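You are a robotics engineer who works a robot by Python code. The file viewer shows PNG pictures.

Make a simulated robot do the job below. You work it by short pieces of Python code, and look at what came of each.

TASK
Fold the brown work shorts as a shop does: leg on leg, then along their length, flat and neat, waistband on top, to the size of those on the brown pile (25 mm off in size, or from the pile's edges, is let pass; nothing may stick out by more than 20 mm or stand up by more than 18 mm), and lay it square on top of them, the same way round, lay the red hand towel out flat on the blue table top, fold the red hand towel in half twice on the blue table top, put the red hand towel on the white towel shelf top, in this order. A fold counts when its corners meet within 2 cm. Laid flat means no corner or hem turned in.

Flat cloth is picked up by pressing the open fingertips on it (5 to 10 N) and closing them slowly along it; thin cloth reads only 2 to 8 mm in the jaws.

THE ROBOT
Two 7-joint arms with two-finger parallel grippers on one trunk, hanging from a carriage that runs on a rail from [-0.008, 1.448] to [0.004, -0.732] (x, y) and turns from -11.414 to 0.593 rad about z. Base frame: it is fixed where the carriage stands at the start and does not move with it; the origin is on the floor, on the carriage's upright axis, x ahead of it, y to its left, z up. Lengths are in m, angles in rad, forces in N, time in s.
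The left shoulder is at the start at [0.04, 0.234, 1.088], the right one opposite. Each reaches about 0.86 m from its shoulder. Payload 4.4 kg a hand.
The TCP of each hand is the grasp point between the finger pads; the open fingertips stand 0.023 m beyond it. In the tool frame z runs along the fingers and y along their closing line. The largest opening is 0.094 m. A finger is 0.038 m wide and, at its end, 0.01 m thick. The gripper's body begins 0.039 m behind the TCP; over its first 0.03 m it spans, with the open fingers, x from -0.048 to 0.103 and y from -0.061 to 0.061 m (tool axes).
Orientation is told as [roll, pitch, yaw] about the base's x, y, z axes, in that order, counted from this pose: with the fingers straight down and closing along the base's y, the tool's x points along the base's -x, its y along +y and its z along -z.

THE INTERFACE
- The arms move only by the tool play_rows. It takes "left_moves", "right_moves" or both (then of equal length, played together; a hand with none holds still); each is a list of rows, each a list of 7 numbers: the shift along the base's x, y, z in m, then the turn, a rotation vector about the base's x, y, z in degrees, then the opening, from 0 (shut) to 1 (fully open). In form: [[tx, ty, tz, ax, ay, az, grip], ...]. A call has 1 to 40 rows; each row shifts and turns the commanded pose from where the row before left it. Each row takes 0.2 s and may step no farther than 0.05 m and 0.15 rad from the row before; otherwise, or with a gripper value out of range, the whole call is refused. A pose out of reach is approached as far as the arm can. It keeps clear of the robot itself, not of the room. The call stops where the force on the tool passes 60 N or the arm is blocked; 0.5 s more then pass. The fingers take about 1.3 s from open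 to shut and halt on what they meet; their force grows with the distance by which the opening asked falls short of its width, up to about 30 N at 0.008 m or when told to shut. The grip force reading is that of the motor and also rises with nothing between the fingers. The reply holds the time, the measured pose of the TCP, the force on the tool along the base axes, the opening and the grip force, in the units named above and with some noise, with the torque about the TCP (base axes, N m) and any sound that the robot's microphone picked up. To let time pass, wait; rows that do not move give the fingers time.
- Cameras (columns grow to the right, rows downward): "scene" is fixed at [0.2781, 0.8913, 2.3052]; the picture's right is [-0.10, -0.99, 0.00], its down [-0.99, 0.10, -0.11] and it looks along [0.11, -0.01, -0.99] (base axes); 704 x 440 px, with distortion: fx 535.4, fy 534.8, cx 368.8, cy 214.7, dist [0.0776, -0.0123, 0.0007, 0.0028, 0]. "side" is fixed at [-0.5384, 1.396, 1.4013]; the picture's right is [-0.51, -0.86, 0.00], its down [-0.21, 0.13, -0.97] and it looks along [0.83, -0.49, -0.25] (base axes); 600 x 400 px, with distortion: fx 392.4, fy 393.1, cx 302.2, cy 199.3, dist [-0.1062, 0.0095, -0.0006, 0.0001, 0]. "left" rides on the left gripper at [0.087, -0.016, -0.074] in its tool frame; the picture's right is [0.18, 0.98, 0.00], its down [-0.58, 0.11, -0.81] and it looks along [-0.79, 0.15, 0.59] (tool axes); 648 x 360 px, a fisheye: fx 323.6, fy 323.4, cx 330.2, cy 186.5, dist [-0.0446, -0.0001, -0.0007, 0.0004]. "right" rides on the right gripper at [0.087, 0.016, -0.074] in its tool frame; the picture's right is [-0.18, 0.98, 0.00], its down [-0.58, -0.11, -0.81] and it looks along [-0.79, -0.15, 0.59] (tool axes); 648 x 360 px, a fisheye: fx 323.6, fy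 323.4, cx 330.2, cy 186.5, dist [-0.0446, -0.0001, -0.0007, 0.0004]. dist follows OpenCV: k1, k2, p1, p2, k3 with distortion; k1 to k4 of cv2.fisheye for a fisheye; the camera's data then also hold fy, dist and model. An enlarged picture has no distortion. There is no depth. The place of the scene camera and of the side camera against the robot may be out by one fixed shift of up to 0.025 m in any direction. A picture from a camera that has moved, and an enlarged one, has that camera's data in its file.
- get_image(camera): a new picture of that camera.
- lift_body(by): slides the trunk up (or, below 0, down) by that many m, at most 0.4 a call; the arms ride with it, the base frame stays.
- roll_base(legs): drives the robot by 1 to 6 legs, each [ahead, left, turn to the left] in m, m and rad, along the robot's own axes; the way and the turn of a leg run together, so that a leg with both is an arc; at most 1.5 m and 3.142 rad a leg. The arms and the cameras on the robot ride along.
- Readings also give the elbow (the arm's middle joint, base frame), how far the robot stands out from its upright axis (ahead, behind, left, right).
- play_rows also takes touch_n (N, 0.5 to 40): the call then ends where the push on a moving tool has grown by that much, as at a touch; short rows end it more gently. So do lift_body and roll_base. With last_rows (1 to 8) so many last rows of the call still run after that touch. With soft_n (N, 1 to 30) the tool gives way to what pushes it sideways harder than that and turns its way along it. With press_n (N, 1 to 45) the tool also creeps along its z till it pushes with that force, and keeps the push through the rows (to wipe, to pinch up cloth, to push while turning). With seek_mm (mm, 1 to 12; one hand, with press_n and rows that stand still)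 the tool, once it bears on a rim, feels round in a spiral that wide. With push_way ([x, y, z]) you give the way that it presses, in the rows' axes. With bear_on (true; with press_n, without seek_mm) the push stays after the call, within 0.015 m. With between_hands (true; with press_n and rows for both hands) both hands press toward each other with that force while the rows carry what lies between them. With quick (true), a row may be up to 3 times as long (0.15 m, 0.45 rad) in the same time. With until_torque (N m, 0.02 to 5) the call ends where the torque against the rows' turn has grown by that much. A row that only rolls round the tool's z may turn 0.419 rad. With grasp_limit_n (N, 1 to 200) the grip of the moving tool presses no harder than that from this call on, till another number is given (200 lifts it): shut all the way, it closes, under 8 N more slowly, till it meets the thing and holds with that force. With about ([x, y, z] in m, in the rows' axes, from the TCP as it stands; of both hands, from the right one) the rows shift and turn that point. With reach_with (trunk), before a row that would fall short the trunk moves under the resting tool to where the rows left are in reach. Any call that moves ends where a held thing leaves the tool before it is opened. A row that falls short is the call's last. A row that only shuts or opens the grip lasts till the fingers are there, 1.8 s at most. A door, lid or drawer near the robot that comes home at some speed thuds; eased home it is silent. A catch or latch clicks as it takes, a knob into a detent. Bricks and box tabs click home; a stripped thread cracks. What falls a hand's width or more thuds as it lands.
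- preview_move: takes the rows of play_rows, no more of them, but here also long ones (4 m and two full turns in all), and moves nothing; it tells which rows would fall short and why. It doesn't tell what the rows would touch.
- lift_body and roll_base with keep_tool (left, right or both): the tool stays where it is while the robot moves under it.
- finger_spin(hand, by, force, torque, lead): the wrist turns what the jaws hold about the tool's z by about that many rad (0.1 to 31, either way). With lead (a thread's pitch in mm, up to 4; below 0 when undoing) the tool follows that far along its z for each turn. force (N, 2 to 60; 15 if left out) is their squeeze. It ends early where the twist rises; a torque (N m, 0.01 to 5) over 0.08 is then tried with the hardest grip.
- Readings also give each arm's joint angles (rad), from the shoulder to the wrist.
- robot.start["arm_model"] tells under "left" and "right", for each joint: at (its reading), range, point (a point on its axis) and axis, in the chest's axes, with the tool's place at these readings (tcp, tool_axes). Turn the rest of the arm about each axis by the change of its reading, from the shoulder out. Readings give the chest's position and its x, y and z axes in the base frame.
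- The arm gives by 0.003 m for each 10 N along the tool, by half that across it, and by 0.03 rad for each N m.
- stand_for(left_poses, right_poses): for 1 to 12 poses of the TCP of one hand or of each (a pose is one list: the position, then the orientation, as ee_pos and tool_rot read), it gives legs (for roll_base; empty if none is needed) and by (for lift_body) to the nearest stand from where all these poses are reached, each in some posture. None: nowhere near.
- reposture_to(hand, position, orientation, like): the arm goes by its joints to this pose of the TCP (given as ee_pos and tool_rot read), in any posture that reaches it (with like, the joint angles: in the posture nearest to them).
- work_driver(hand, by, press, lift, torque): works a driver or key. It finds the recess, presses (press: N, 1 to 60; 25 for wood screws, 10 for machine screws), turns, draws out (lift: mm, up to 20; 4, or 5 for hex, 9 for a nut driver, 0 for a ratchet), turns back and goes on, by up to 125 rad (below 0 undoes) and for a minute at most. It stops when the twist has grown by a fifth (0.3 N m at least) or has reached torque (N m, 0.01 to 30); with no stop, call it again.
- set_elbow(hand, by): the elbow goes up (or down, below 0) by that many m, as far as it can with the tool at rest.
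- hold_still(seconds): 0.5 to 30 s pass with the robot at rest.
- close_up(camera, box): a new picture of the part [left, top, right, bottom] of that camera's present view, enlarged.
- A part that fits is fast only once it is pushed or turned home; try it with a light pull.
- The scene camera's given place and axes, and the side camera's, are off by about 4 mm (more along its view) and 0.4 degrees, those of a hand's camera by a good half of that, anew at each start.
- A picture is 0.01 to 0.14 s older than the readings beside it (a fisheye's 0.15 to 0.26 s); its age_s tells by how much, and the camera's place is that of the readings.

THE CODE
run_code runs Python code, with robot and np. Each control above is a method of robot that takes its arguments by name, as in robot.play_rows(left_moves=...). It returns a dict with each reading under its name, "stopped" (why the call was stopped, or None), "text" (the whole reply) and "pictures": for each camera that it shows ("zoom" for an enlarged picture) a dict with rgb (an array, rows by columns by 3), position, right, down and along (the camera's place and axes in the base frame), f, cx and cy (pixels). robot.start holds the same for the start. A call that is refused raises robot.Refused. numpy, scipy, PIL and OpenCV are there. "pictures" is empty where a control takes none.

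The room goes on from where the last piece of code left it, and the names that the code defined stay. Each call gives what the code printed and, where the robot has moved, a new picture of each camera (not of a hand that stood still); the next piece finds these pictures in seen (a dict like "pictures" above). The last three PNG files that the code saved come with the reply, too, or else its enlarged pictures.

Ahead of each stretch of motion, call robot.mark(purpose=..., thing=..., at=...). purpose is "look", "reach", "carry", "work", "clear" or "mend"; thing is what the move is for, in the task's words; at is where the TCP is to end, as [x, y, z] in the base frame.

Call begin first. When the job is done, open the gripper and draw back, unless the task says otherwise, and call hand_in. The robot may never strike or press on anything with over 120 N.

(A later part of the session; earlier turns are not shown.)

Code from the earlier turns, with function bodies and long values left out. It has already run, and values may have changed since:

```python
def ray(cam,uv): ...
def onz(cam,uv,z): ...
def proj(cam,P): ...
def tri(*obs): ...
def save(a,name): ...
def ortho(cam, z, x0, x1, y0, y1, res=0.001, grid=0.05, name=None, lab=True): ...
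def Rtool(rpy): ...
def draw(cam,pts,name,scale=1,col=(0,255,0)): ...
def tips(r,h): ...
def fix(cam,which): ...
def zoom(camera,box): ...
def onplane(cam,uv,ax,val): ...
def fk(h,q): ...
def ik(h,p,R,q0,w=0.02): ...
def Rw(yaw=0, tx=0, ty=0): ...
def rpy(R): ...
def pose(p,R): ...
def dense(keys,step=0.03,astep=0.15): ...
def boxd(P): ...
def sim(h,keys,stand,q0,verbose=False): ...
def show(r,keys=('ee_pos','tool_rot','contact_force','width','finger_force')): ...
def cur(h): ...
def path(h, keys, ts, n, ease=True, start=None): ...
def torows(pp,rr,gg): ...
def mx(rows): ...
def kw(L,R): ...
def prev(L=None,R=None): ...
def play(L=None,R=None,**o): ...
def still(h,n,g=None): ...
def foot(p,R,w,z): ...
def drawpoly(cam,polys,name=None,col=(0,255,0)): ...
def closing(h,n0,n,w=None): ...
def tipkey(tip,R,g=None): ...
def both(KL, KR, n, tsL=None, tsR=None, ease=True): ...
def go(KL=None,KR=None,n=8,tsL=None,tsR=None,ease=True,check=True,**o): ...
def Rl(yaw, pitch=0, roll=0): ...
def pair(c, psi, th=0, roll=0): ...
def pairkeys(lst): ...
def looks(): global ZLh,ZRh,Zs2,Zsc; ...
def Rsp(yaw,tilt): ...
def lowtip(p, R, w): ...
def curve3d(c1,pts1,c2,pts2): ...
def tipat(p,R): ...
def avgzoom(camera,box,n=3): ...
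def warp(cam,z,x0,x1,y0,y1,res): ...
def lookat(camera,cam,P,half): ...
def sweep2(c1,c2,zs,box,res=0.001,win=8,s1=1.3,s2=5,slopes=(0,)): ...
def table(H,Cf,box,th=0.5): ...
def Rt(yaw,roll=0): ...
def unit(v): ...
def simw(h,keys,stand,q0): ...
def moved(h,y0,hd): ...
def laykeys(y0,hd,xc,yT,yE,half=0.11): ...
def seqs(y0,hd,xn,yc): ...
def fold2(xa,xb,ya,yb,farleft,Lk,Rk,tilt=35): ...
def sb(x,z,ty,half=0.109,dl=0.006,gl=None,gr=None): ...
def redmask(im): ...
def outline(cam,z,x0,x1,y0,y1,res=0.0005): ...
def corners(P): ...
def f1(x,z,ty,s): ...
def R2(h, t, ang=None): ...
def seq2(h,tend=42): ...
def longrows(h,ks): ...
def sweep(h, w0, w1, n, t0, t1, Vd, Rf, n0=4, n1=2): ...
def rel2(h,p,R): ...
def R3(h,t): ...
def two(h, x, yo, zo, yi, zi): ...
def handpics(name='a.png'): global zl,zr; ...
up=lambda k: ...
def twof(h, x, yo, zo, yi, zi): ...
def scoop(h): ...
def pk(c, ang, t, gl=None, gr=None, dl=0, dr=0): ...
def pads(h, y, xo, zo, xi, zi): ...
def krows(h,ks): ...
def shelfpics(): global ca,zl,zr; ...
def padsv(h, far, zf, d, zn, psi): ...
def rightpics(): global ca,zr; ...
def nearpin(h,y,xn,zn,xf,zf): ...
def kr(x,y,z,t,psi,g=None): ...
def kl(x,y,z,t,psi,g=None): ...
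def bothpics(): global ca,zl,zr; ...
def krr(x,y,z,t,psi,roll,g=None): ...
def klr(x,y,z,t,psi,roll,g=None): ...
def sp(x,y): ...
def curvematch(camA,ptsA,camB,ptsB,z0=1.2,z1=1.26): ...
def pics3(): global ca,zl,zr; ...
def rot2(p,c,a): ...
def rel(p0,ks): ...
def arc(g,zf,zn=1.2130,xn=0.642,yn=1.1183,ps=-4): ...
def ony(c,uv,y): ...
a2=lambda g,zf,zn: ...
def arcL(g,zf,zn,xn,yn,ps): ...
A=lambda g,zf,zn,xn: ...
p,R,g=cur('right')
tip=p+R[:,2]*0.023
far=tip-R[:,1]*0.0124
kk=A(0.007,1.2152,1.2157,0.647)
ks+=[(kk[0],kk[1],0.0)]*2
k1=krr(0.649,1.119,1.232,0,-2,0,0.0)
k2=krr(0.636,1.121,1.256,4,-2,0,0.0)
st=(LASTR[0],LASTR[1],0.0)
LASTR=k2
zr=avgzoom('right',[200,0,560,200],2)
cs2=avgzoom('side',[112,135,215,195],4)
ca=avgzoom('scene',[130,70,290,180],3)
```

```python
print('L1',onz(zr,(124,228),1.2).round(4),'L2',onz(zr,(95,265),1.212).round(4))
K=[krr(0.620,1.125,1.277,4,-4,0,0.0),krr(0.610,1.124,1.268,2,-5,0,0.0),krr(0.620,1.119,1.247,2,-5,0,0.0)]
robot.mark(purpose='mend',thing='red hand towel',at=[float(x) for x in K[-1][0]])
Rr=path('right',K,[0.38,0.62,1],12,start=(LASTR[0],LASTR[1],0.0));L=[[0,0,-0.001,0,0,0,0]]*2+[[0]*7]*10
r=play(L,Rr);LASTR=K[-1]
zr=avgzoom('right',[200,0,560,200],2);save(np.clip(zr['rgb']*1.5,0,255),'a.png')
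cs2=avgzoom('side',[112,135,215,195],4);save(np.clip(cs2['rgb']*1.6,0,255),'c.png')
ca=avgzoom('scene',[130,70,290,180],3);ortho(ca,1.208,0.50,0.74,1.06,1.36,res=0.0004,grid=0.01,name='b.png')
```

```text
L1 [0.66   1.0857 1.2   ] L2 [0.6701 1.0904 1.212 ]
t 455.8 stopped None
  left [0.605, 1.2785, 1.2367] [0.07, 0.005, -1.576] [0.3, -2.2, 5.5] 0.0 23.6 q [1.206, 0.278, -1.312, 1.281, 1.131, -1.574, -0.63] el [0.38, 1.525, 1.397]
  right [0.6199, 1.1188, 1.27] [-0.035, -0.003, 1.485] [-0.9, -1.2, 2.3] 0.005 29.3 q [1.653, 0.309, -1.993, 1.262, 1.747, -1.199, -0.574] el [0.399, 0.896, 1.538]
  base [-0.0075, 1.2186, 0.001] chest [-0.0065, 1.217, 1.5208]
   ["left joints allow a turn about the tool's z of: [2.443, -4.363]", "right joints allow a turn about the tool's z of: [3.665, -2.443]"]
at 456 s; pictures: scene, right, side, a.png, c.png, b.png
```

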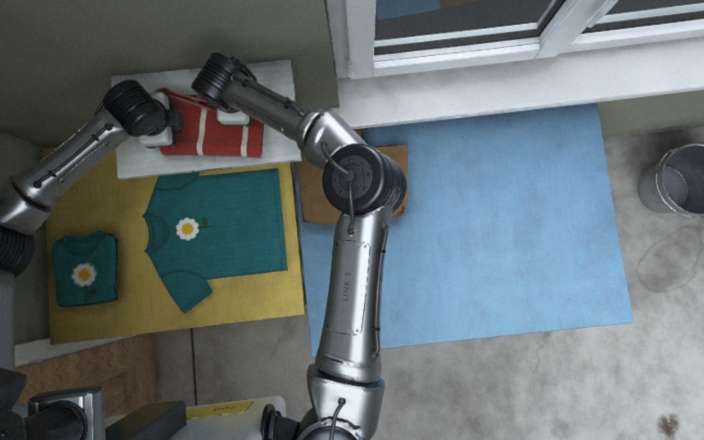

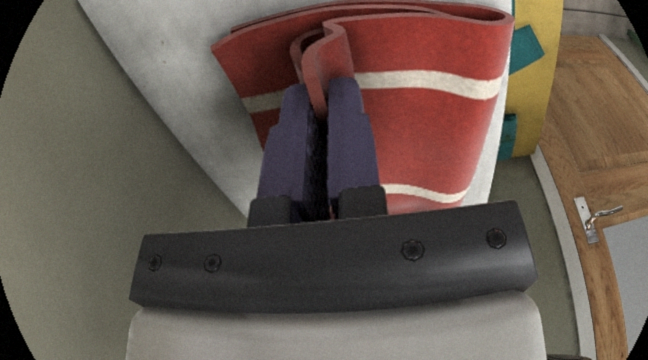

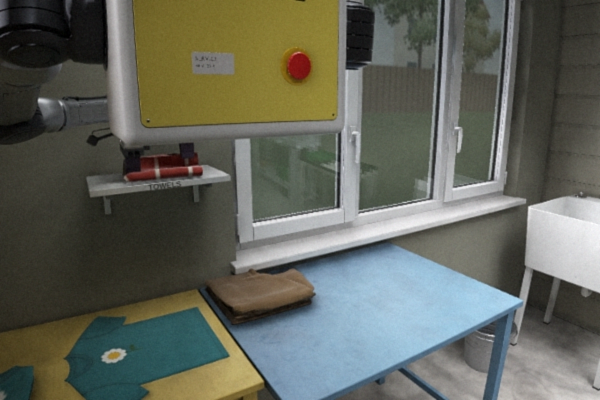

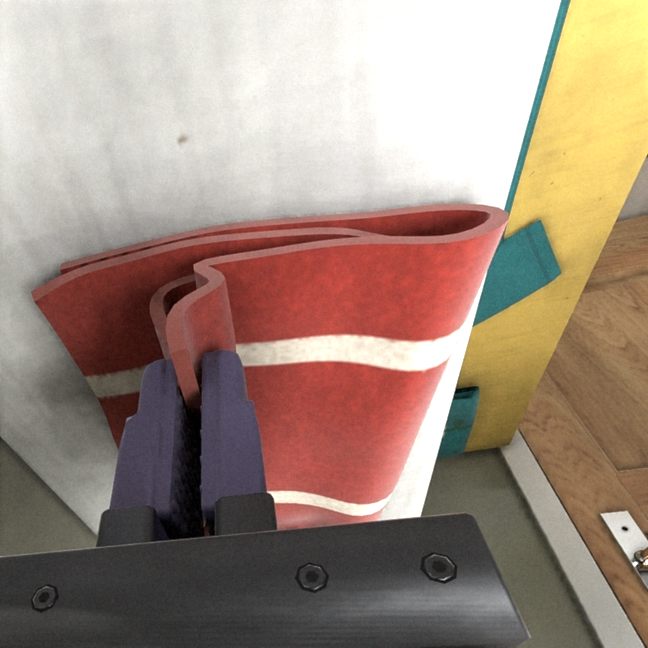

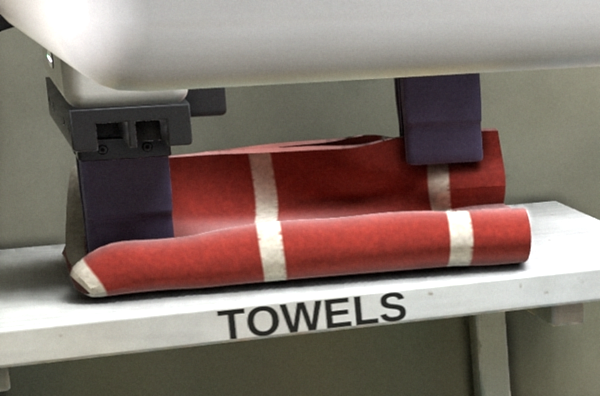

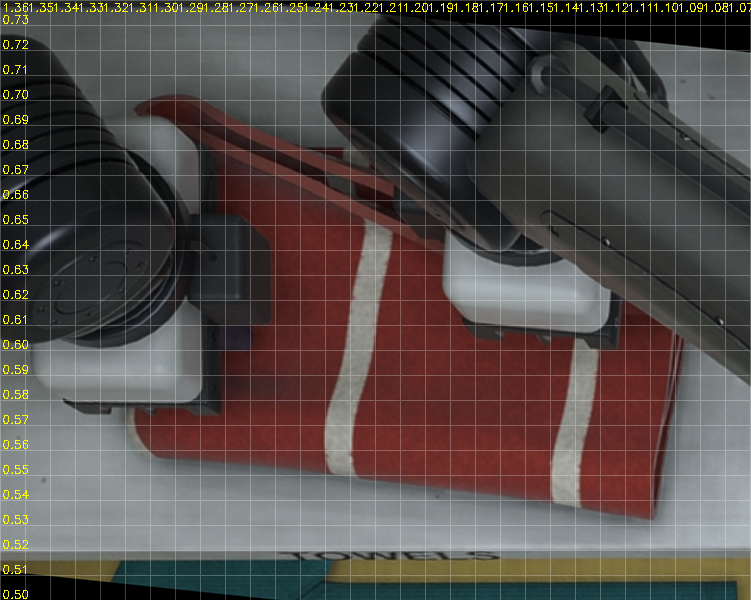

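```python
K=[krr(0.636,1.116,1.243,2,-6,0,0.0),krr(0.6425,1.114,1.229,1,-6,0,0.0),krr(0.643,1.114,1.2175,0,-6,0,0.0)]
robot.mark(purpose='mend',thing='red hand towel',at=[float(x) for x in K[-1][0]])
Rr=path('right',K,[0.38,0.7,1],10,start=(LASTR[0],LASTR[1],0.0))
r=play(None,Rr);LASTR=K[-1]
zr=avgzoom('right',[200,0,560,200],2);save(np.clip(zr['rgb']*1.5,0,255),'a.png')
ca=avgzoom('scene',[130,70,290,180],3);ortho(ca,1.208,0.50,0.74,1.06,1.36,res=0.0004,grid=0.01,name='b.png')
zq=avgzoom('right',[240,10,400,170],2);save(np.clip(zq['rgb']*1.9,0,255),'c.png')
```

```text
t 458.2 stopped None
  left [0.6049, 1.2785, 1.2365] [0.068, 0.005, -1.578] [0.2, -2.0, 7.3] 0.0 23.5 q [1.206, 0.278, -1.312, 1.281, 1.133, -1.576, -0.63] el [0.38, 1.525, 1.396]
  right [0.6445, 1.1141, 1.2407] [-0.005, 0.0, 1.468] [0.9, -1.2, 3.7] 0.005 29.0 q [1.581, 0.244, -1.993, 1.068, 1.789, -1.208, -0.686] el [0.404, 0.92, 1.511]
  base [-0.0075, 1.2186, 0.001] chest [-0.0065, 1.217, 1.5201]
   ["right joints allow a turn about the tool's z of: [3.84, -2.269]"]
at 458 s; pictures: scene, right, side, a.png, b.png, c.png
```

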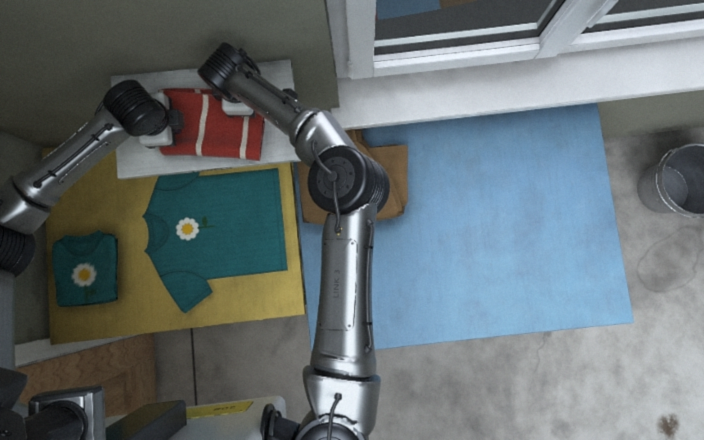

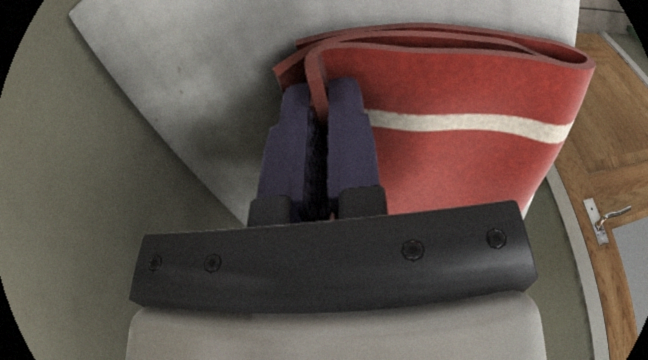

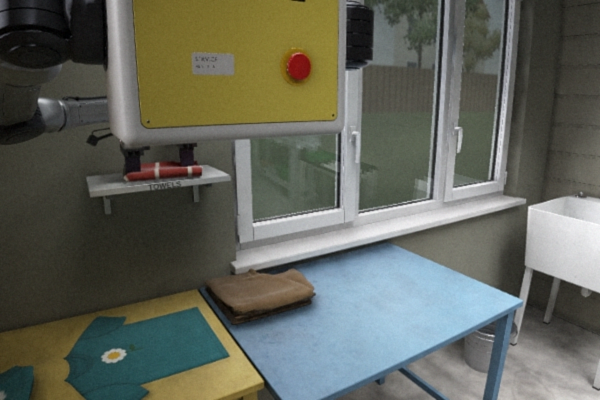

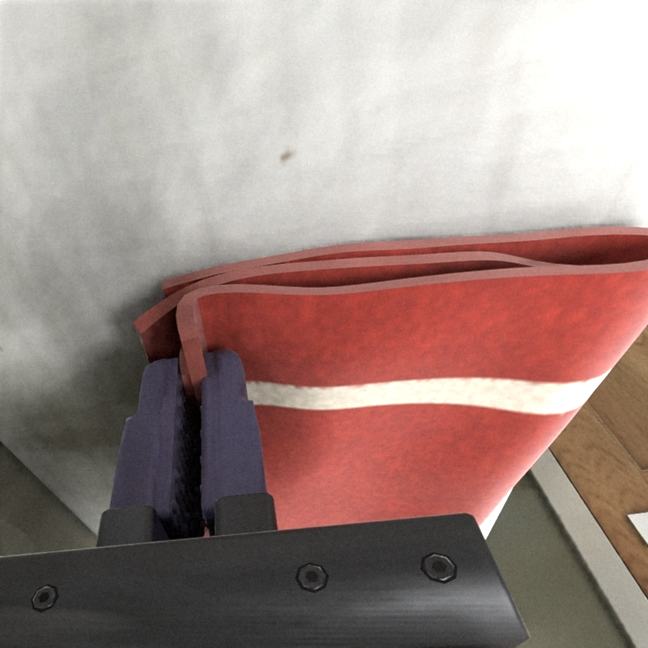

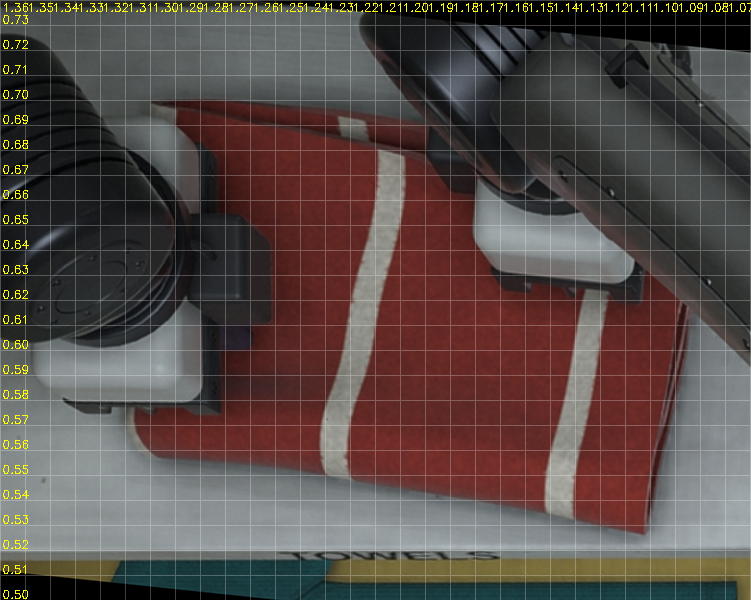

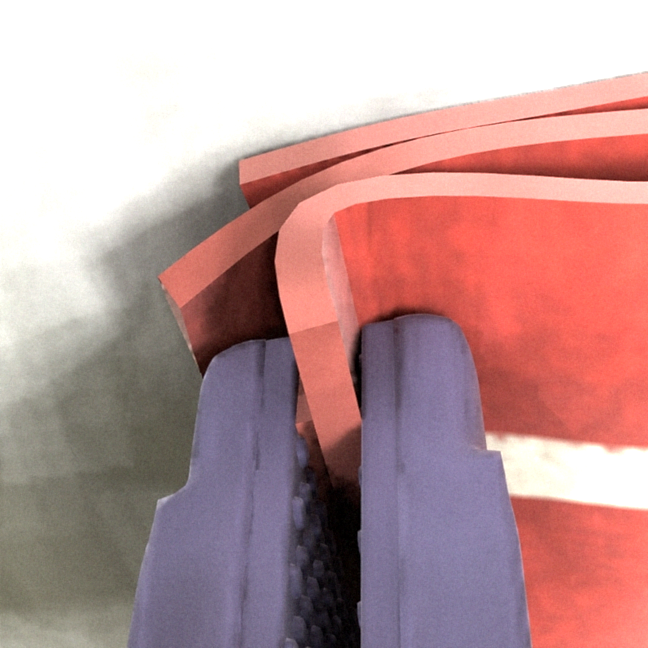

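```python
print('L1',onz(zq,(240,160),1.1985).round(4),'L2',[onz(zq,(180,307),z).round(4) for z in(1.211,1.215,1.219)])
print('L4 edge',[onz(zq,(450,195),z).round(4) for z in(1.215,1.219)],'L2 edge',onz(zq,(560,140),1.207).round(4),'L1 edge',onz(zq,(560,87),1.1975).round(4))
p,R,g=cur('right');tip=p+R[:,2]*0.023;print(tip)
```

```text
L1 [0.6491 1.0834 1.1985] L2 [array([0.6579, 1.0906, 1.211 ]), array([0.6564, 1.0883, 1.215 ]), array([0.6548, 1.0859, 1.219 ])]
L4 edge [array([0.6271, 1.0845, 1.215 ]), array([0.6267, 1.0823, 1.219 ])] L2 edge [0.6162 1.0865 1.207 ] L1 edge [0.6152 1.0861 1.1975]
[0.6446 1.1141 1.2177]
at 458 s; pictures: none, as the robot has not moved
```

```python
pL,RL,gL=cur('left')
KL=[(pL+[0,0,0.03],RL,0.0),klr(0.53,1.20,1.262,6,-4,0,0.0),klr(0.508,1.168,1.228,5,-5,0,0.0),klr(0.512,1.166,1.2055,4,-5,0,0.0),klr(0.522,1.166,1.2045,4,-5,0,0.0)]
robot.mark(purpose='mend',thing='red hand towel',at=[float(x) for x in KL[-1][0]])
r=go(KL,None,n=16,tsL=[0.2,0.5,0.72,0.88,1])
ca=avgzoom('scene',[130,70,290,180],3);ortho(ca,1.208,0.50,0.74,1.06,1.36,res=0.0004,grid=0.01,name='b.png')
zl=avgzoom('left',[240,20,520,240],2);save(np.clip(zl['rgb']*1.5,0,255),'a.png')
cs2=avgzoom('side',[112,135,215,195],4);save(np.clip(cs2['rgb']*1.6,0,255),'c.png')
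```

```text
t 461.9 stopped None
  left [0.5197, 1.1666, 1.225] [0.072, -0.005, -1.653] [-1.4, -1.6, 0.8] 0.0 23.8 q [1.155, 0.127, -1.375, 1.436, 1.079, -1.611, -0.405] el [0.379, 1.469, 1.375]
  right [0.6438, 1.1142, 1.2408] [-0.004, 0.002, 1.468] [1.2, -1.7, 3.7] 0.005 28.5 q [1.58, 0.244, -1.995, 1.068, 1.789, -1.208, -0.684] el [0.404, 0.92, 1.512]
  base [-0.0075, 1.2186, 0.001] chest [-0.0066, 1.2169, 1.5212]
   ["left joints allow a turn about the tool's z of: [2.618, -3.84]"]
at 462 s; pictures: scene, left, side, b.png, a.png, c.png
```

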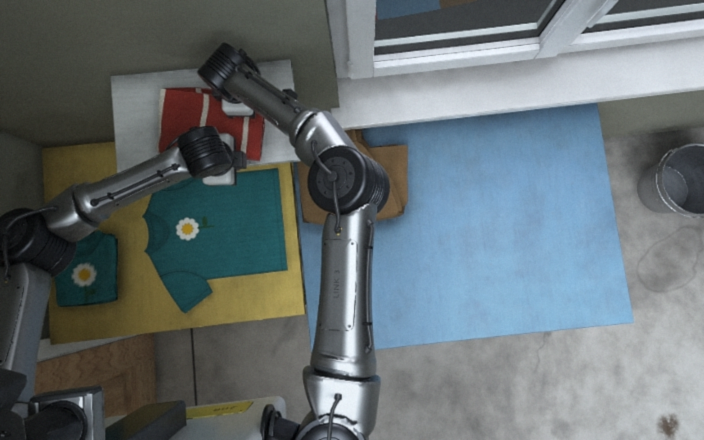

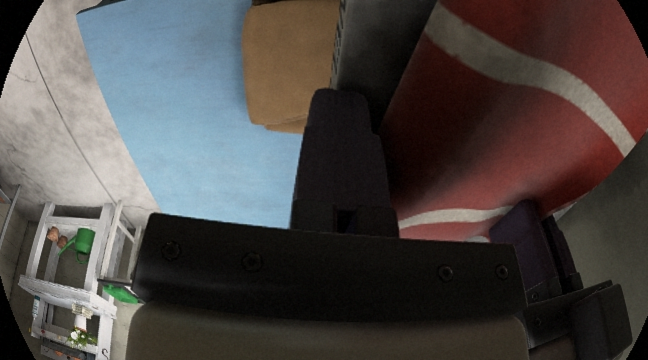

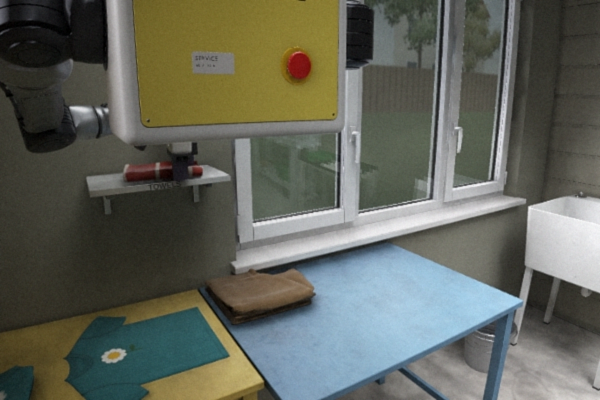

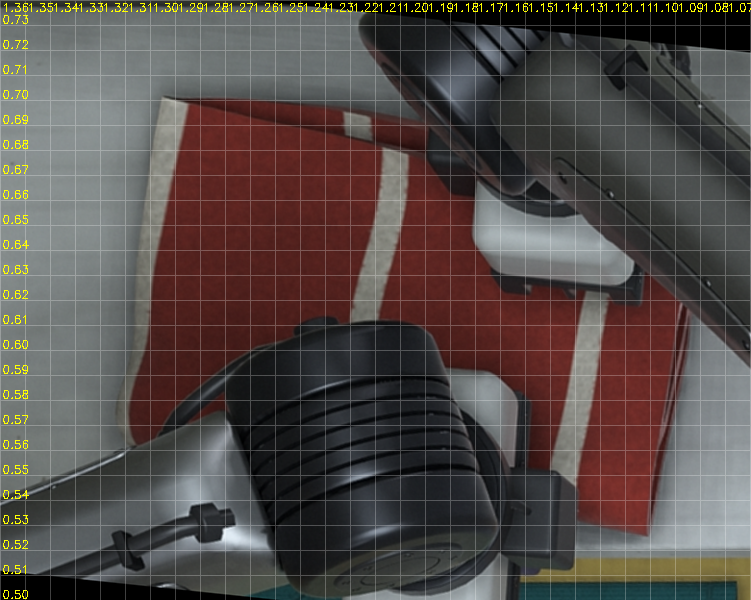

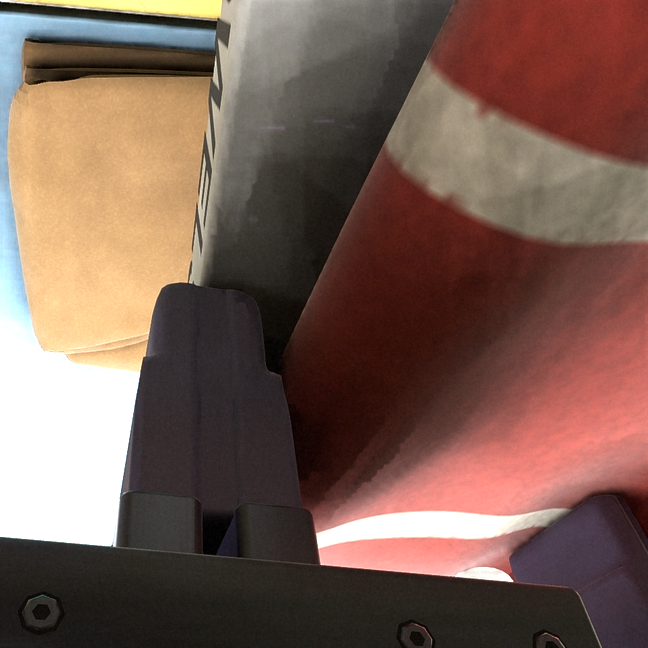

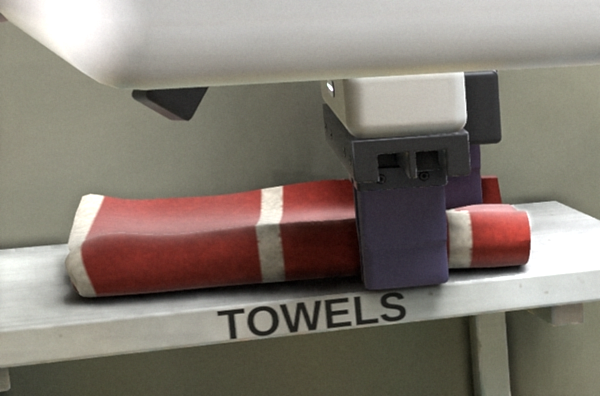

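```python
robot.mark(purpose='mend',thing='red hand towel',at=[0.533,1.166,1.225])
Rr=[[0,0,0.004,0,0,0,0],[-0.001,0,0.006,0,0,0,0],[-0.001,0,0.005,0,0,0,0]]+[[0]*7]*6
L=[[0]*7,[0.001,0,0,0,0,0,0]]+[[0.002,0,0,0,0,0,0]]*6+[[0]*7]
r=play(L,Rr);LASTR=(LASTR[0]+[-0.002,0,0.015],LASTR[1],0.0)
zr=avgzoom('right',[200,0,620,200],2);save(np.clip(zr['rgb']*1.5,0,255),'a.png')
ca=avgzoom('scene',[130,70,290,180],3);ortho(ca,1.208,0.50,0.74,1.06,1.36,res=0.0004,grid=0.01,name='b.png')
zq=avgzoom('right',[240,0,400,160],2);save(np.clip(zq['rgb']*1.9,0,255),'c.png')
```

```text
t 464.0 stopped None
  left [0.5324, 1.1667, 1.2247] [0.072, -0.005, -1.653] [-0.8, -2.4, 2.2] 0.0 23.7 q [1.164, 0.113, -1.37, 1.384, 1.082, -1.599, -0.442] el [0.38, 1.464, 1.378]
  right [0.6414, 1.1136, 1.255] [-0.005, 0.002, 1.468] [-0.9, -1.6, 0.2] 0.005 28.8 q [1.604, 0.26, -1.984, 1.1, 1.787, -1.225, -0.67] el [0.403, 0.915, 1.521]
  base [-0.0075, 1.2186, 0.001] chest [-0.0068, 1.2169, 1.5212]
   ["left joints allow a turn about the tool's z of: [2.618, -4.014]", "right joints allow a turn about the tool's z of: [1.222, -2.269]"]
at 464 s; pictures: scene, right, left, side, a.png, b.png, c.png
```

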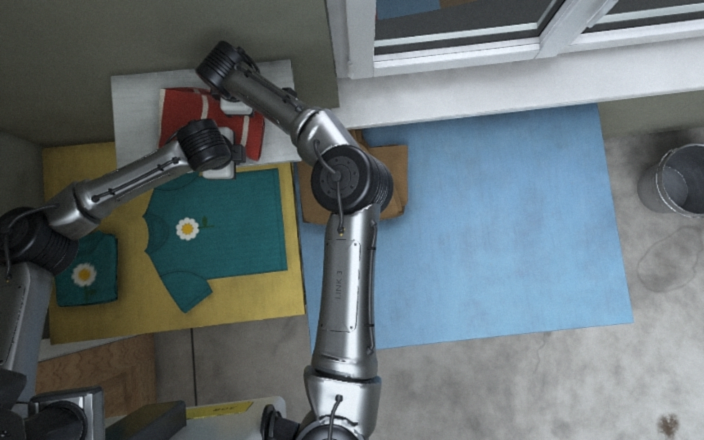

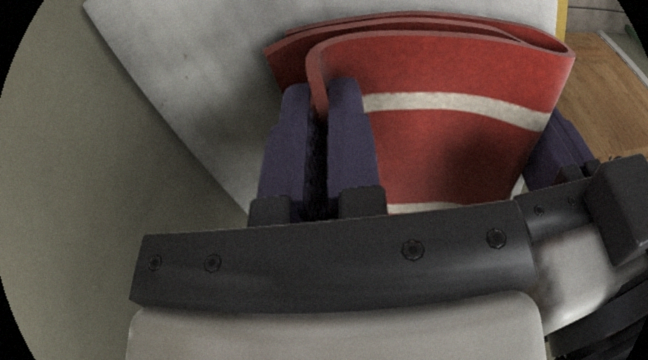

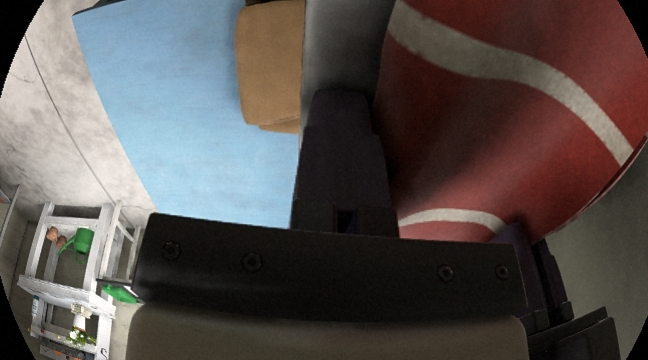

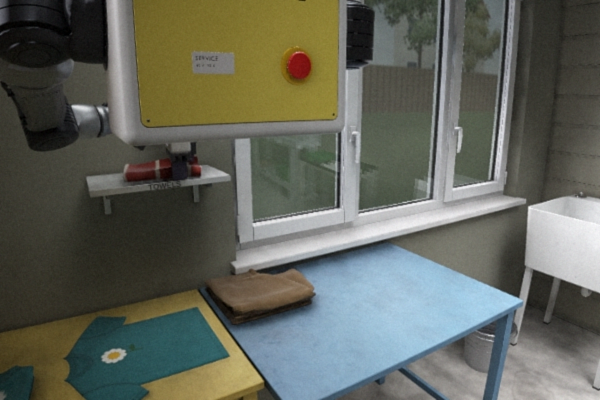

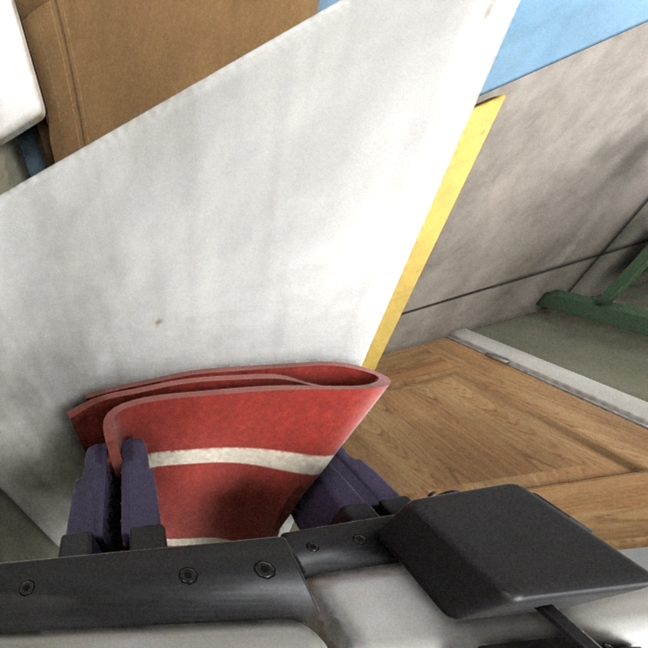

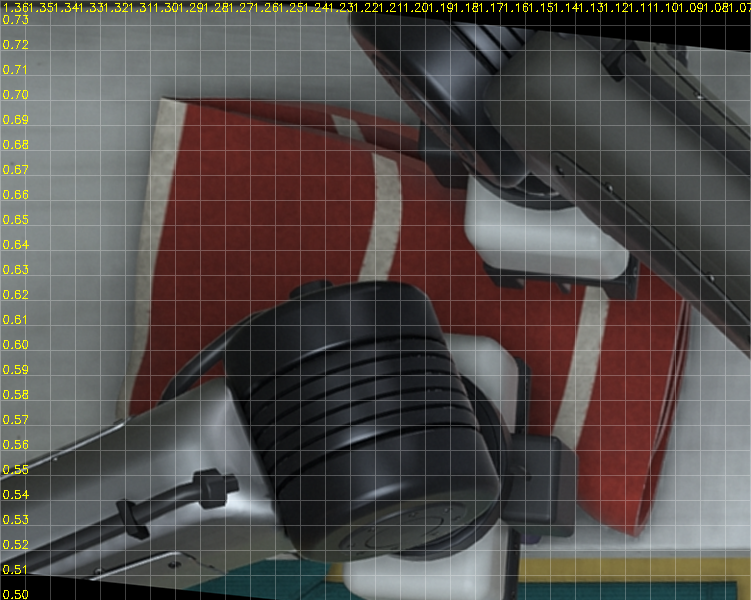

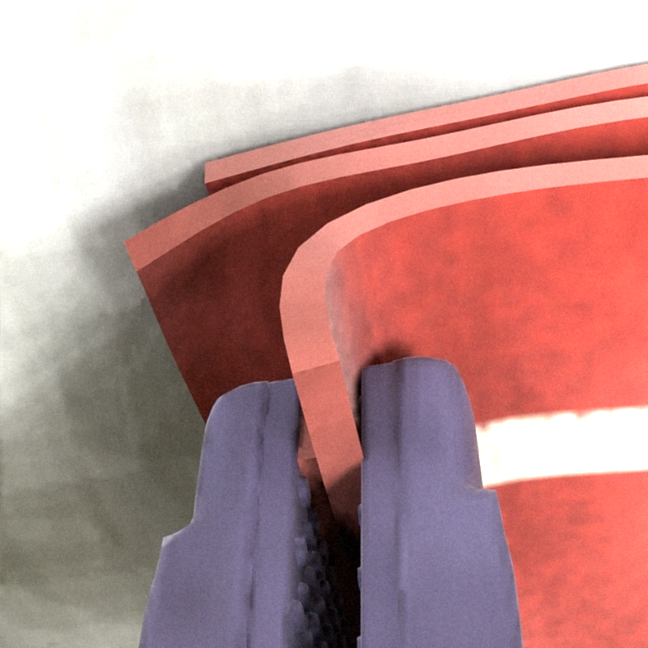

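```python
print('L1',onz(zq,(204,163),1.1985).round(4),'L2',[onz(zq,(137,271),z).round(4) for z in(1.211,1.215,1.219)])
print('fold end',onz(zr,(389,380),1.212).round(4))
p,R,g=cur('right');tip=p+R[:,2]*0.023;print(tip)
cs2=avgzoom('side',[112,135,215,195],4);save(np.clip(cs2['rgb']*1.6,0,255),'c.png')
```

```text
L1 [0.6521 1.0832 1.1985] L2 [array([0.6611, 1.0872, 1.211 ]), array([0.6595, 1.0852, 1.215 ]), array([0.658 , 1.0833, 1.219 ])]
fold end [0.5165 1.1102 1.212 ]
[0.6415 1.1135 1.232 ]
at 464 s; pictures: c.png
```

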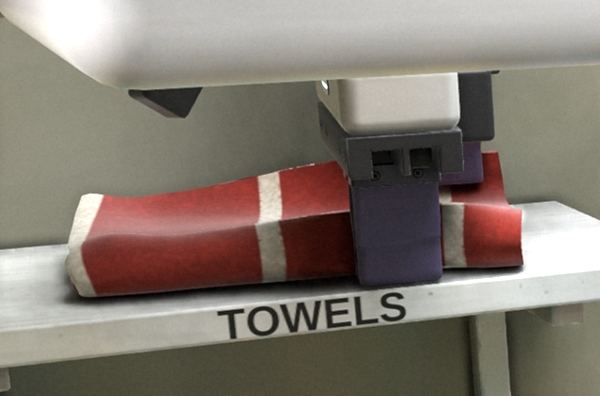

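```python
robot.mark(purpose='mend',thing='red hand towel',at=[0.545,1.168,1.225])
Rr=[[0.001,0,0.004,0,0,0,0],[0.001,0,0.005,0,0,0,0],[0.001,0,0.003,0,0,0,0]]+[[0.001,0,0,0,0,0,0]]*4+[[0]*7]
L=[[0.001,0,0,0,0,0,0]]+[[0.002,0.0003,0,0,0,0,0]]*6+[[0]*7]
r=play(L,Rr);LASTR=(LASTR[0]+[0.007,0,0.012],LASTR[1],0.0)
zr=avgzoom('right',[200,0,620,200],2);save(np.clip(zr['rgb']*1.5,0,255),'a.png')
ca=avgzoom('scene',[130,70,290,180],3);ortho(ca,1.208,0.50,0.74,1.06,1.36,res=0.0004,grid=0.01,name='b.png')
zq=avgzoom('right',[240,0,400,160],2);save(np.clip(zq['rgb']*1.9,0,255),'c.png')
```

```text
t 465.7 stopped None
  left [0.5456, 1.1682, 1.2245] [0.072, -0.005, -1.653] [-1.3, -3.2, 2.3] 0.0 23.4 q [1.173, 0.101, -1.365, 1.33, 1.086, -1.587, -0.482] el [0.382, 1.459, 1.381]
  right [0.6479, 1.1138, 1.2669] [-0.004, 0.002, 1.468] [-1.7, -1.5, -0.2] 0.005 28.6 q [1.611, 0.251, -1.97, 1.07, 1.796, -1.251, -0.691] el [0.404, 0.918, 1.524]
  base [-0.0075, 1.2186, 0.001] chest [-0.0068, 1.2169, 1.5212]
   ["left joints allow a turn about the tool's z of: [2.618, -4.014]", "right joints allow a turn about the tool's z of: [1.222, -2.269]"]
at 466 s; pictures: scene, right, left, side, a.png, b.png, c.png
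```

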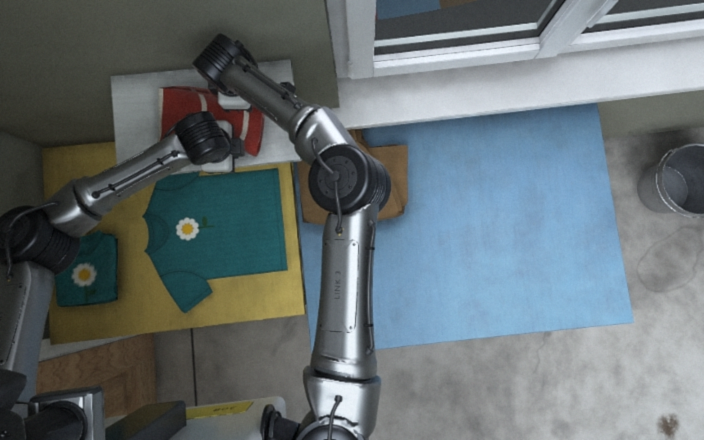

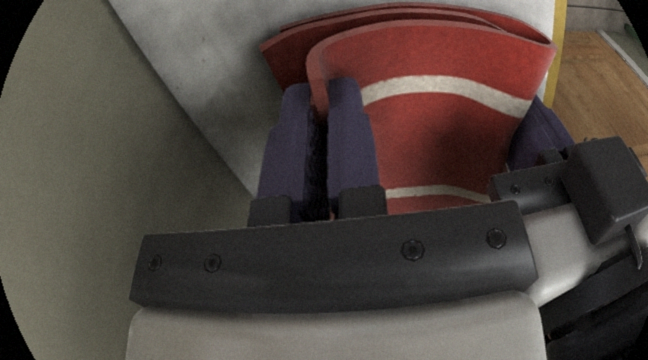

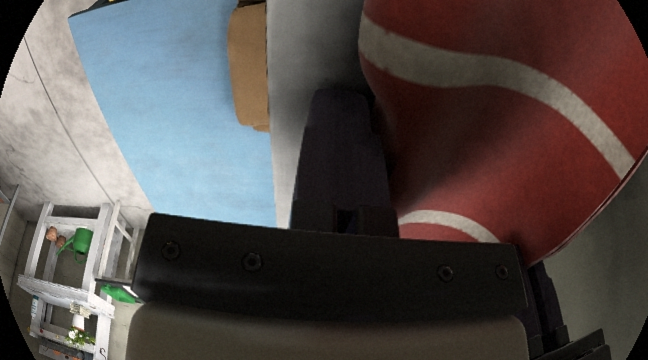

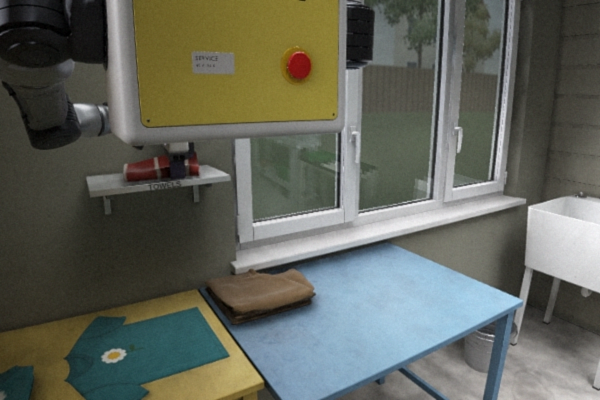

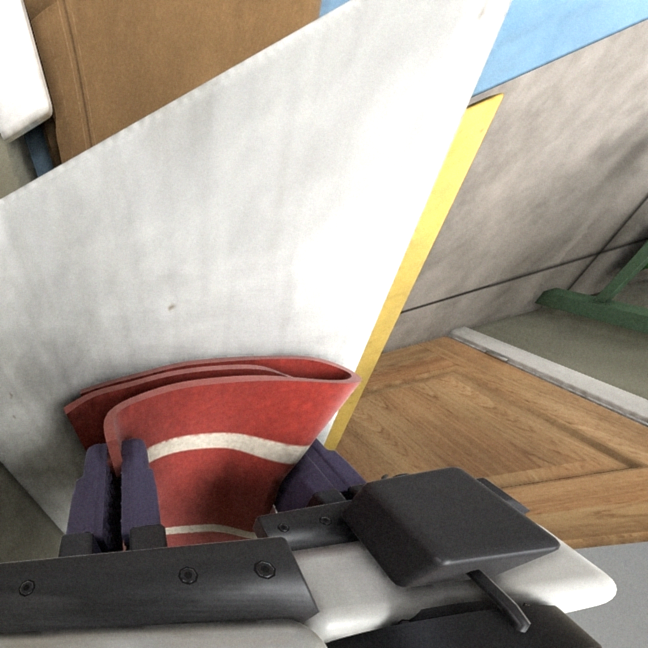

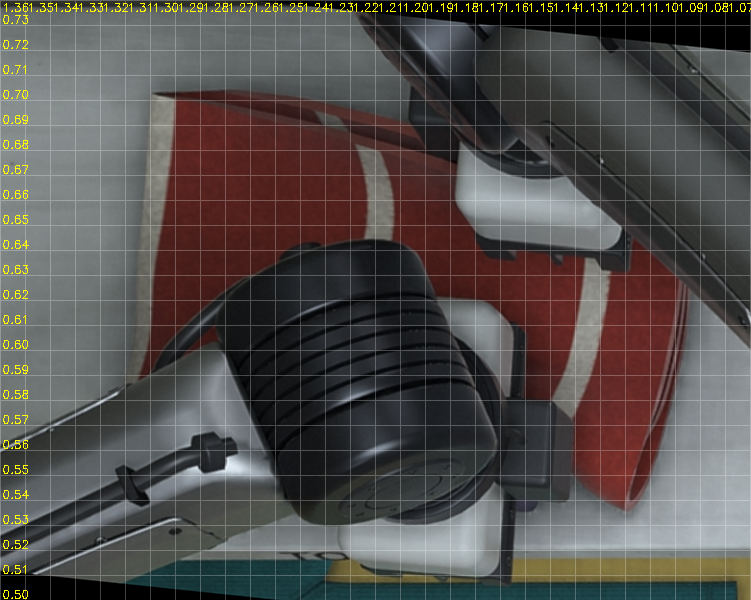

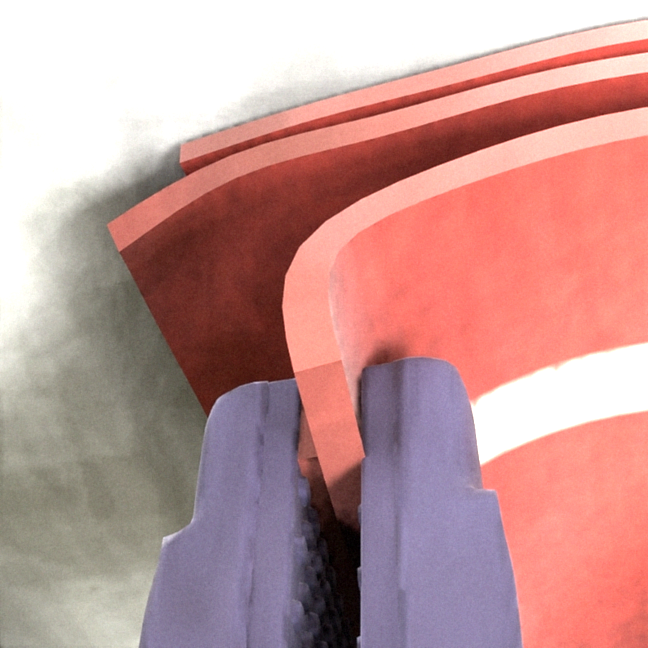

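```python
print('L1',onz(zq,(181,146),1.1985).round(4),'L2',[onz(zq,(120,251),z).round(4) for z in(1.211,1.215,1.219)])
p,R,g=cur('right');tip=p+R[:,2]*0.023;print(tip)
cs2=avgzoom('side',[112,135,215,195],4);save(np.clip(cs2['rgb']*1.6,0,255),'c.png')
z3=avgzoom('right',[400,0,580,140],2);save(np.clip(z3['rgb']*1.4,0,255),'a.png')
```

```text
L1 [0.6639 1.0856 1.1985] L2 [array([0.673 , 1.0903, 1.211 ]), array([0.6714, 1.0885, 1.215 ]), array([0.6699, 1.0866, 1.219 ])]
[0.648  1.1137 1.2439]
at 466 s; pictures: c.png, a.png
```

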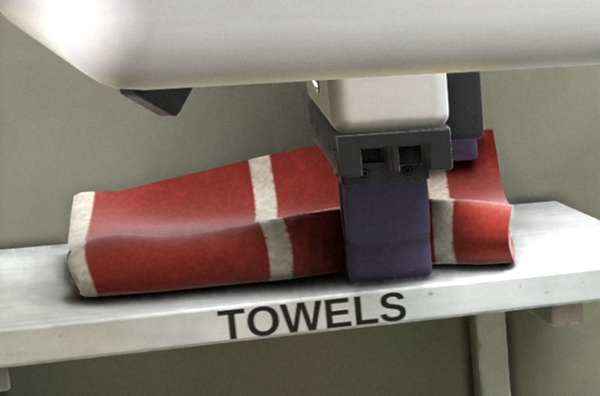

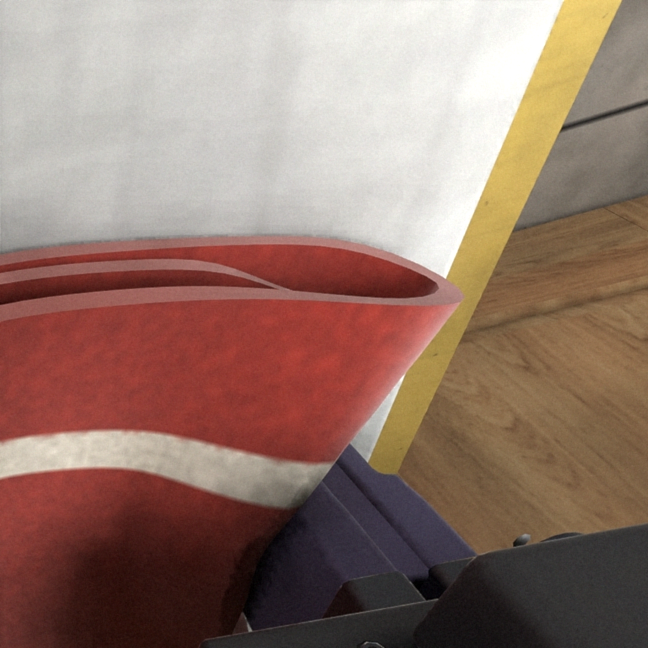

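```python
K=[krr(0.6515,1.113,1.230,0,-5,0,0.0),krr(0.6515,1.113,1.2135,1,-5,0,0.0)]
robot.mark(purpose='mend',thing='red hand towel',at=[float(x) for x in K[-1][0]])
Rr=path('right',K,[0.45,1],8,start=(LASTR[0],LASTR[1],0.0))
r=play(None,Rr);LASTR=K[-1]
zr=avgzoom('right',[200,0,620,200],2);save(np.clip(zr['rgb']*1.5,0,255),'a.png')
ca=avgzoom('scene',[130,70,290,180],3);ortho(ca,1.208,0.50,0.74,1.06,1.36,res=0.0004,grid=0.01,name='b.png')
zq=avgzoom('right',[240,10,400,170],2);save(np.clip(zq['rgb']*1.9,0,255),'c.png')
```

```text
t 467.6 stopped None
  left [0.546, 1.1681, 1.2248] [0.073, -0.005, -1.653] [-0.3, -3.2, 1.9] 0.0 23.4 q [1.169, 0.101, -1.367, 1.326, 1.084, -1.583, -0.482] el [0.381, 1.459, 1.383]
  right [0.6526, 1.113, 1.2385] [-0.014, 0.0, 1.48] [0.8, -1.8, 6.1] 0.005 29.2 q [1.564, 0.229, -1.988, 1.018, 1.784, -1.203, -0.726] el [0.405, 0.926, 1.508]
  base [-0.0075, 1.2186, 0.001] chest [-0.0064, 1.2168, 1.5234]
   ["right joints allow a turn about the tool's z of: [1.396, -2.269]"]
at 468 s; pictures: scene, right, side, a.png, b.png, c.png
```

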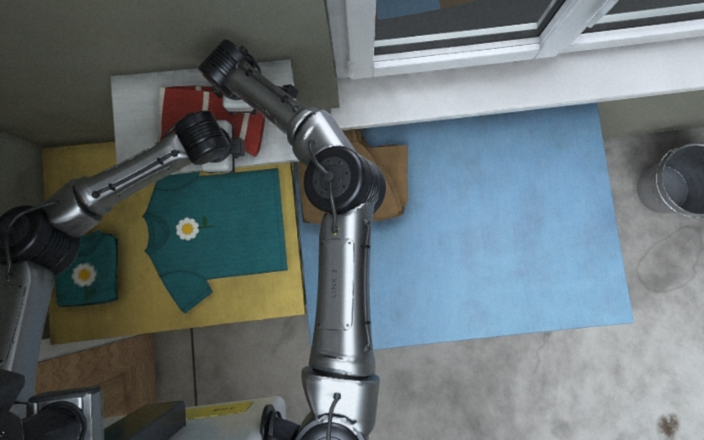

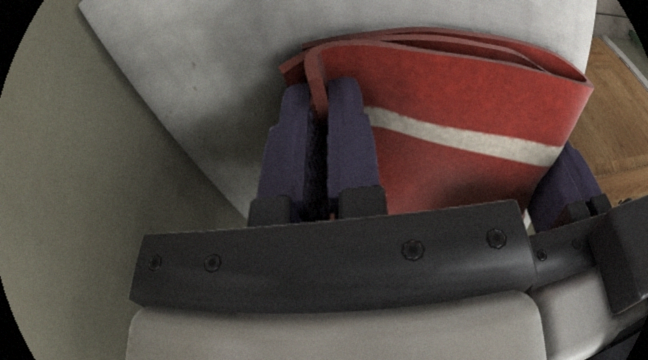

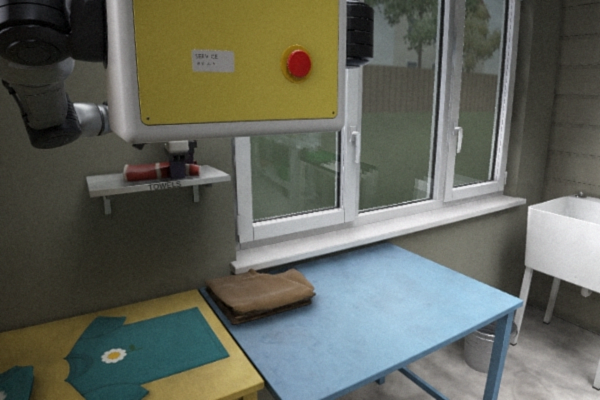

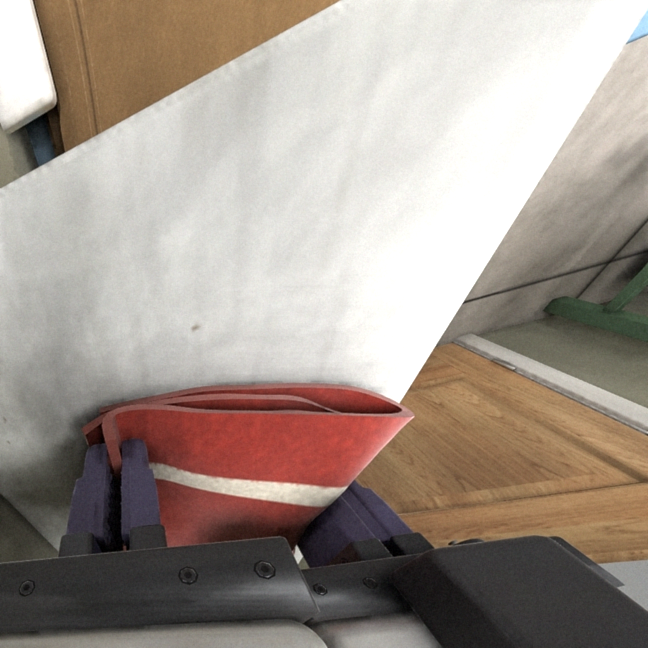

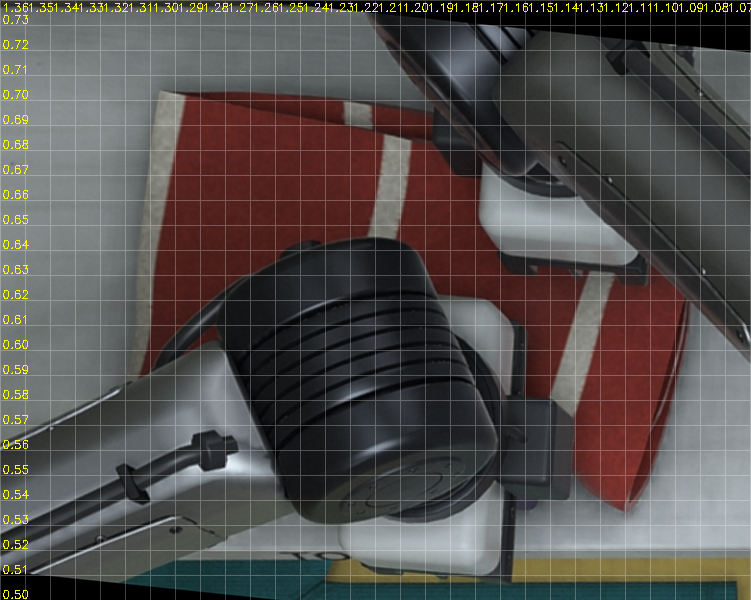

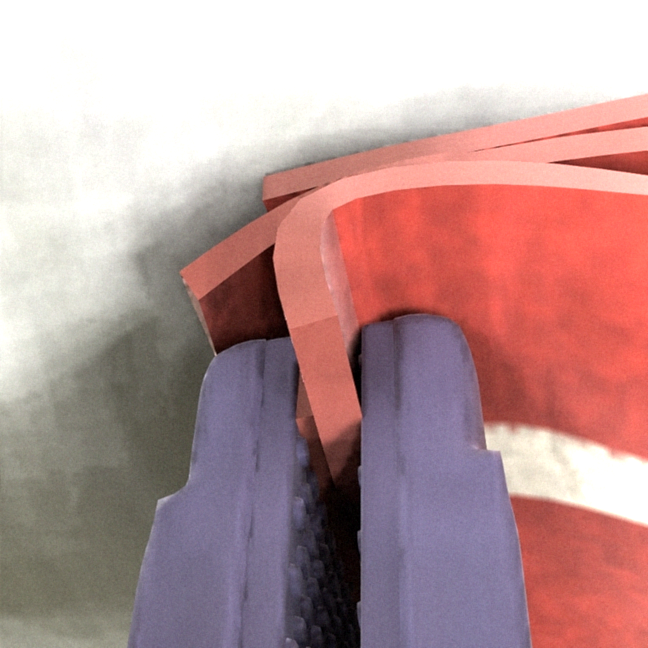

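```python
print('L1',onz(zq,(264,176),1.1985).round(4),'L2',[onz(zq,(198,300),z).round(4) for z in(1.211,1.215,1.219)])
p,R,g=cur('right');tip=p+R[:,2]*0.023;print(tip)
print('L4 edge',[onz(zq,(450,184),z).round(4) for z in(1.213,1.217)])
```

```text
L1 [0.6555 1.0835 1.1985] L2 [array([0.6635, 1.088 , 1.211 ]), array([0.6621, 1.0856, 1.215 ]), array([0.6606, 1.0833, 1.219 ])]
[0.6529 1.113  1.2155]
L4 edge [array([0.6355, 1.0817, 1.213 ]), array([0.6351, 1.0796, 1.217 ])]
at 468 s; pictures: none, as the robot has not moved
```

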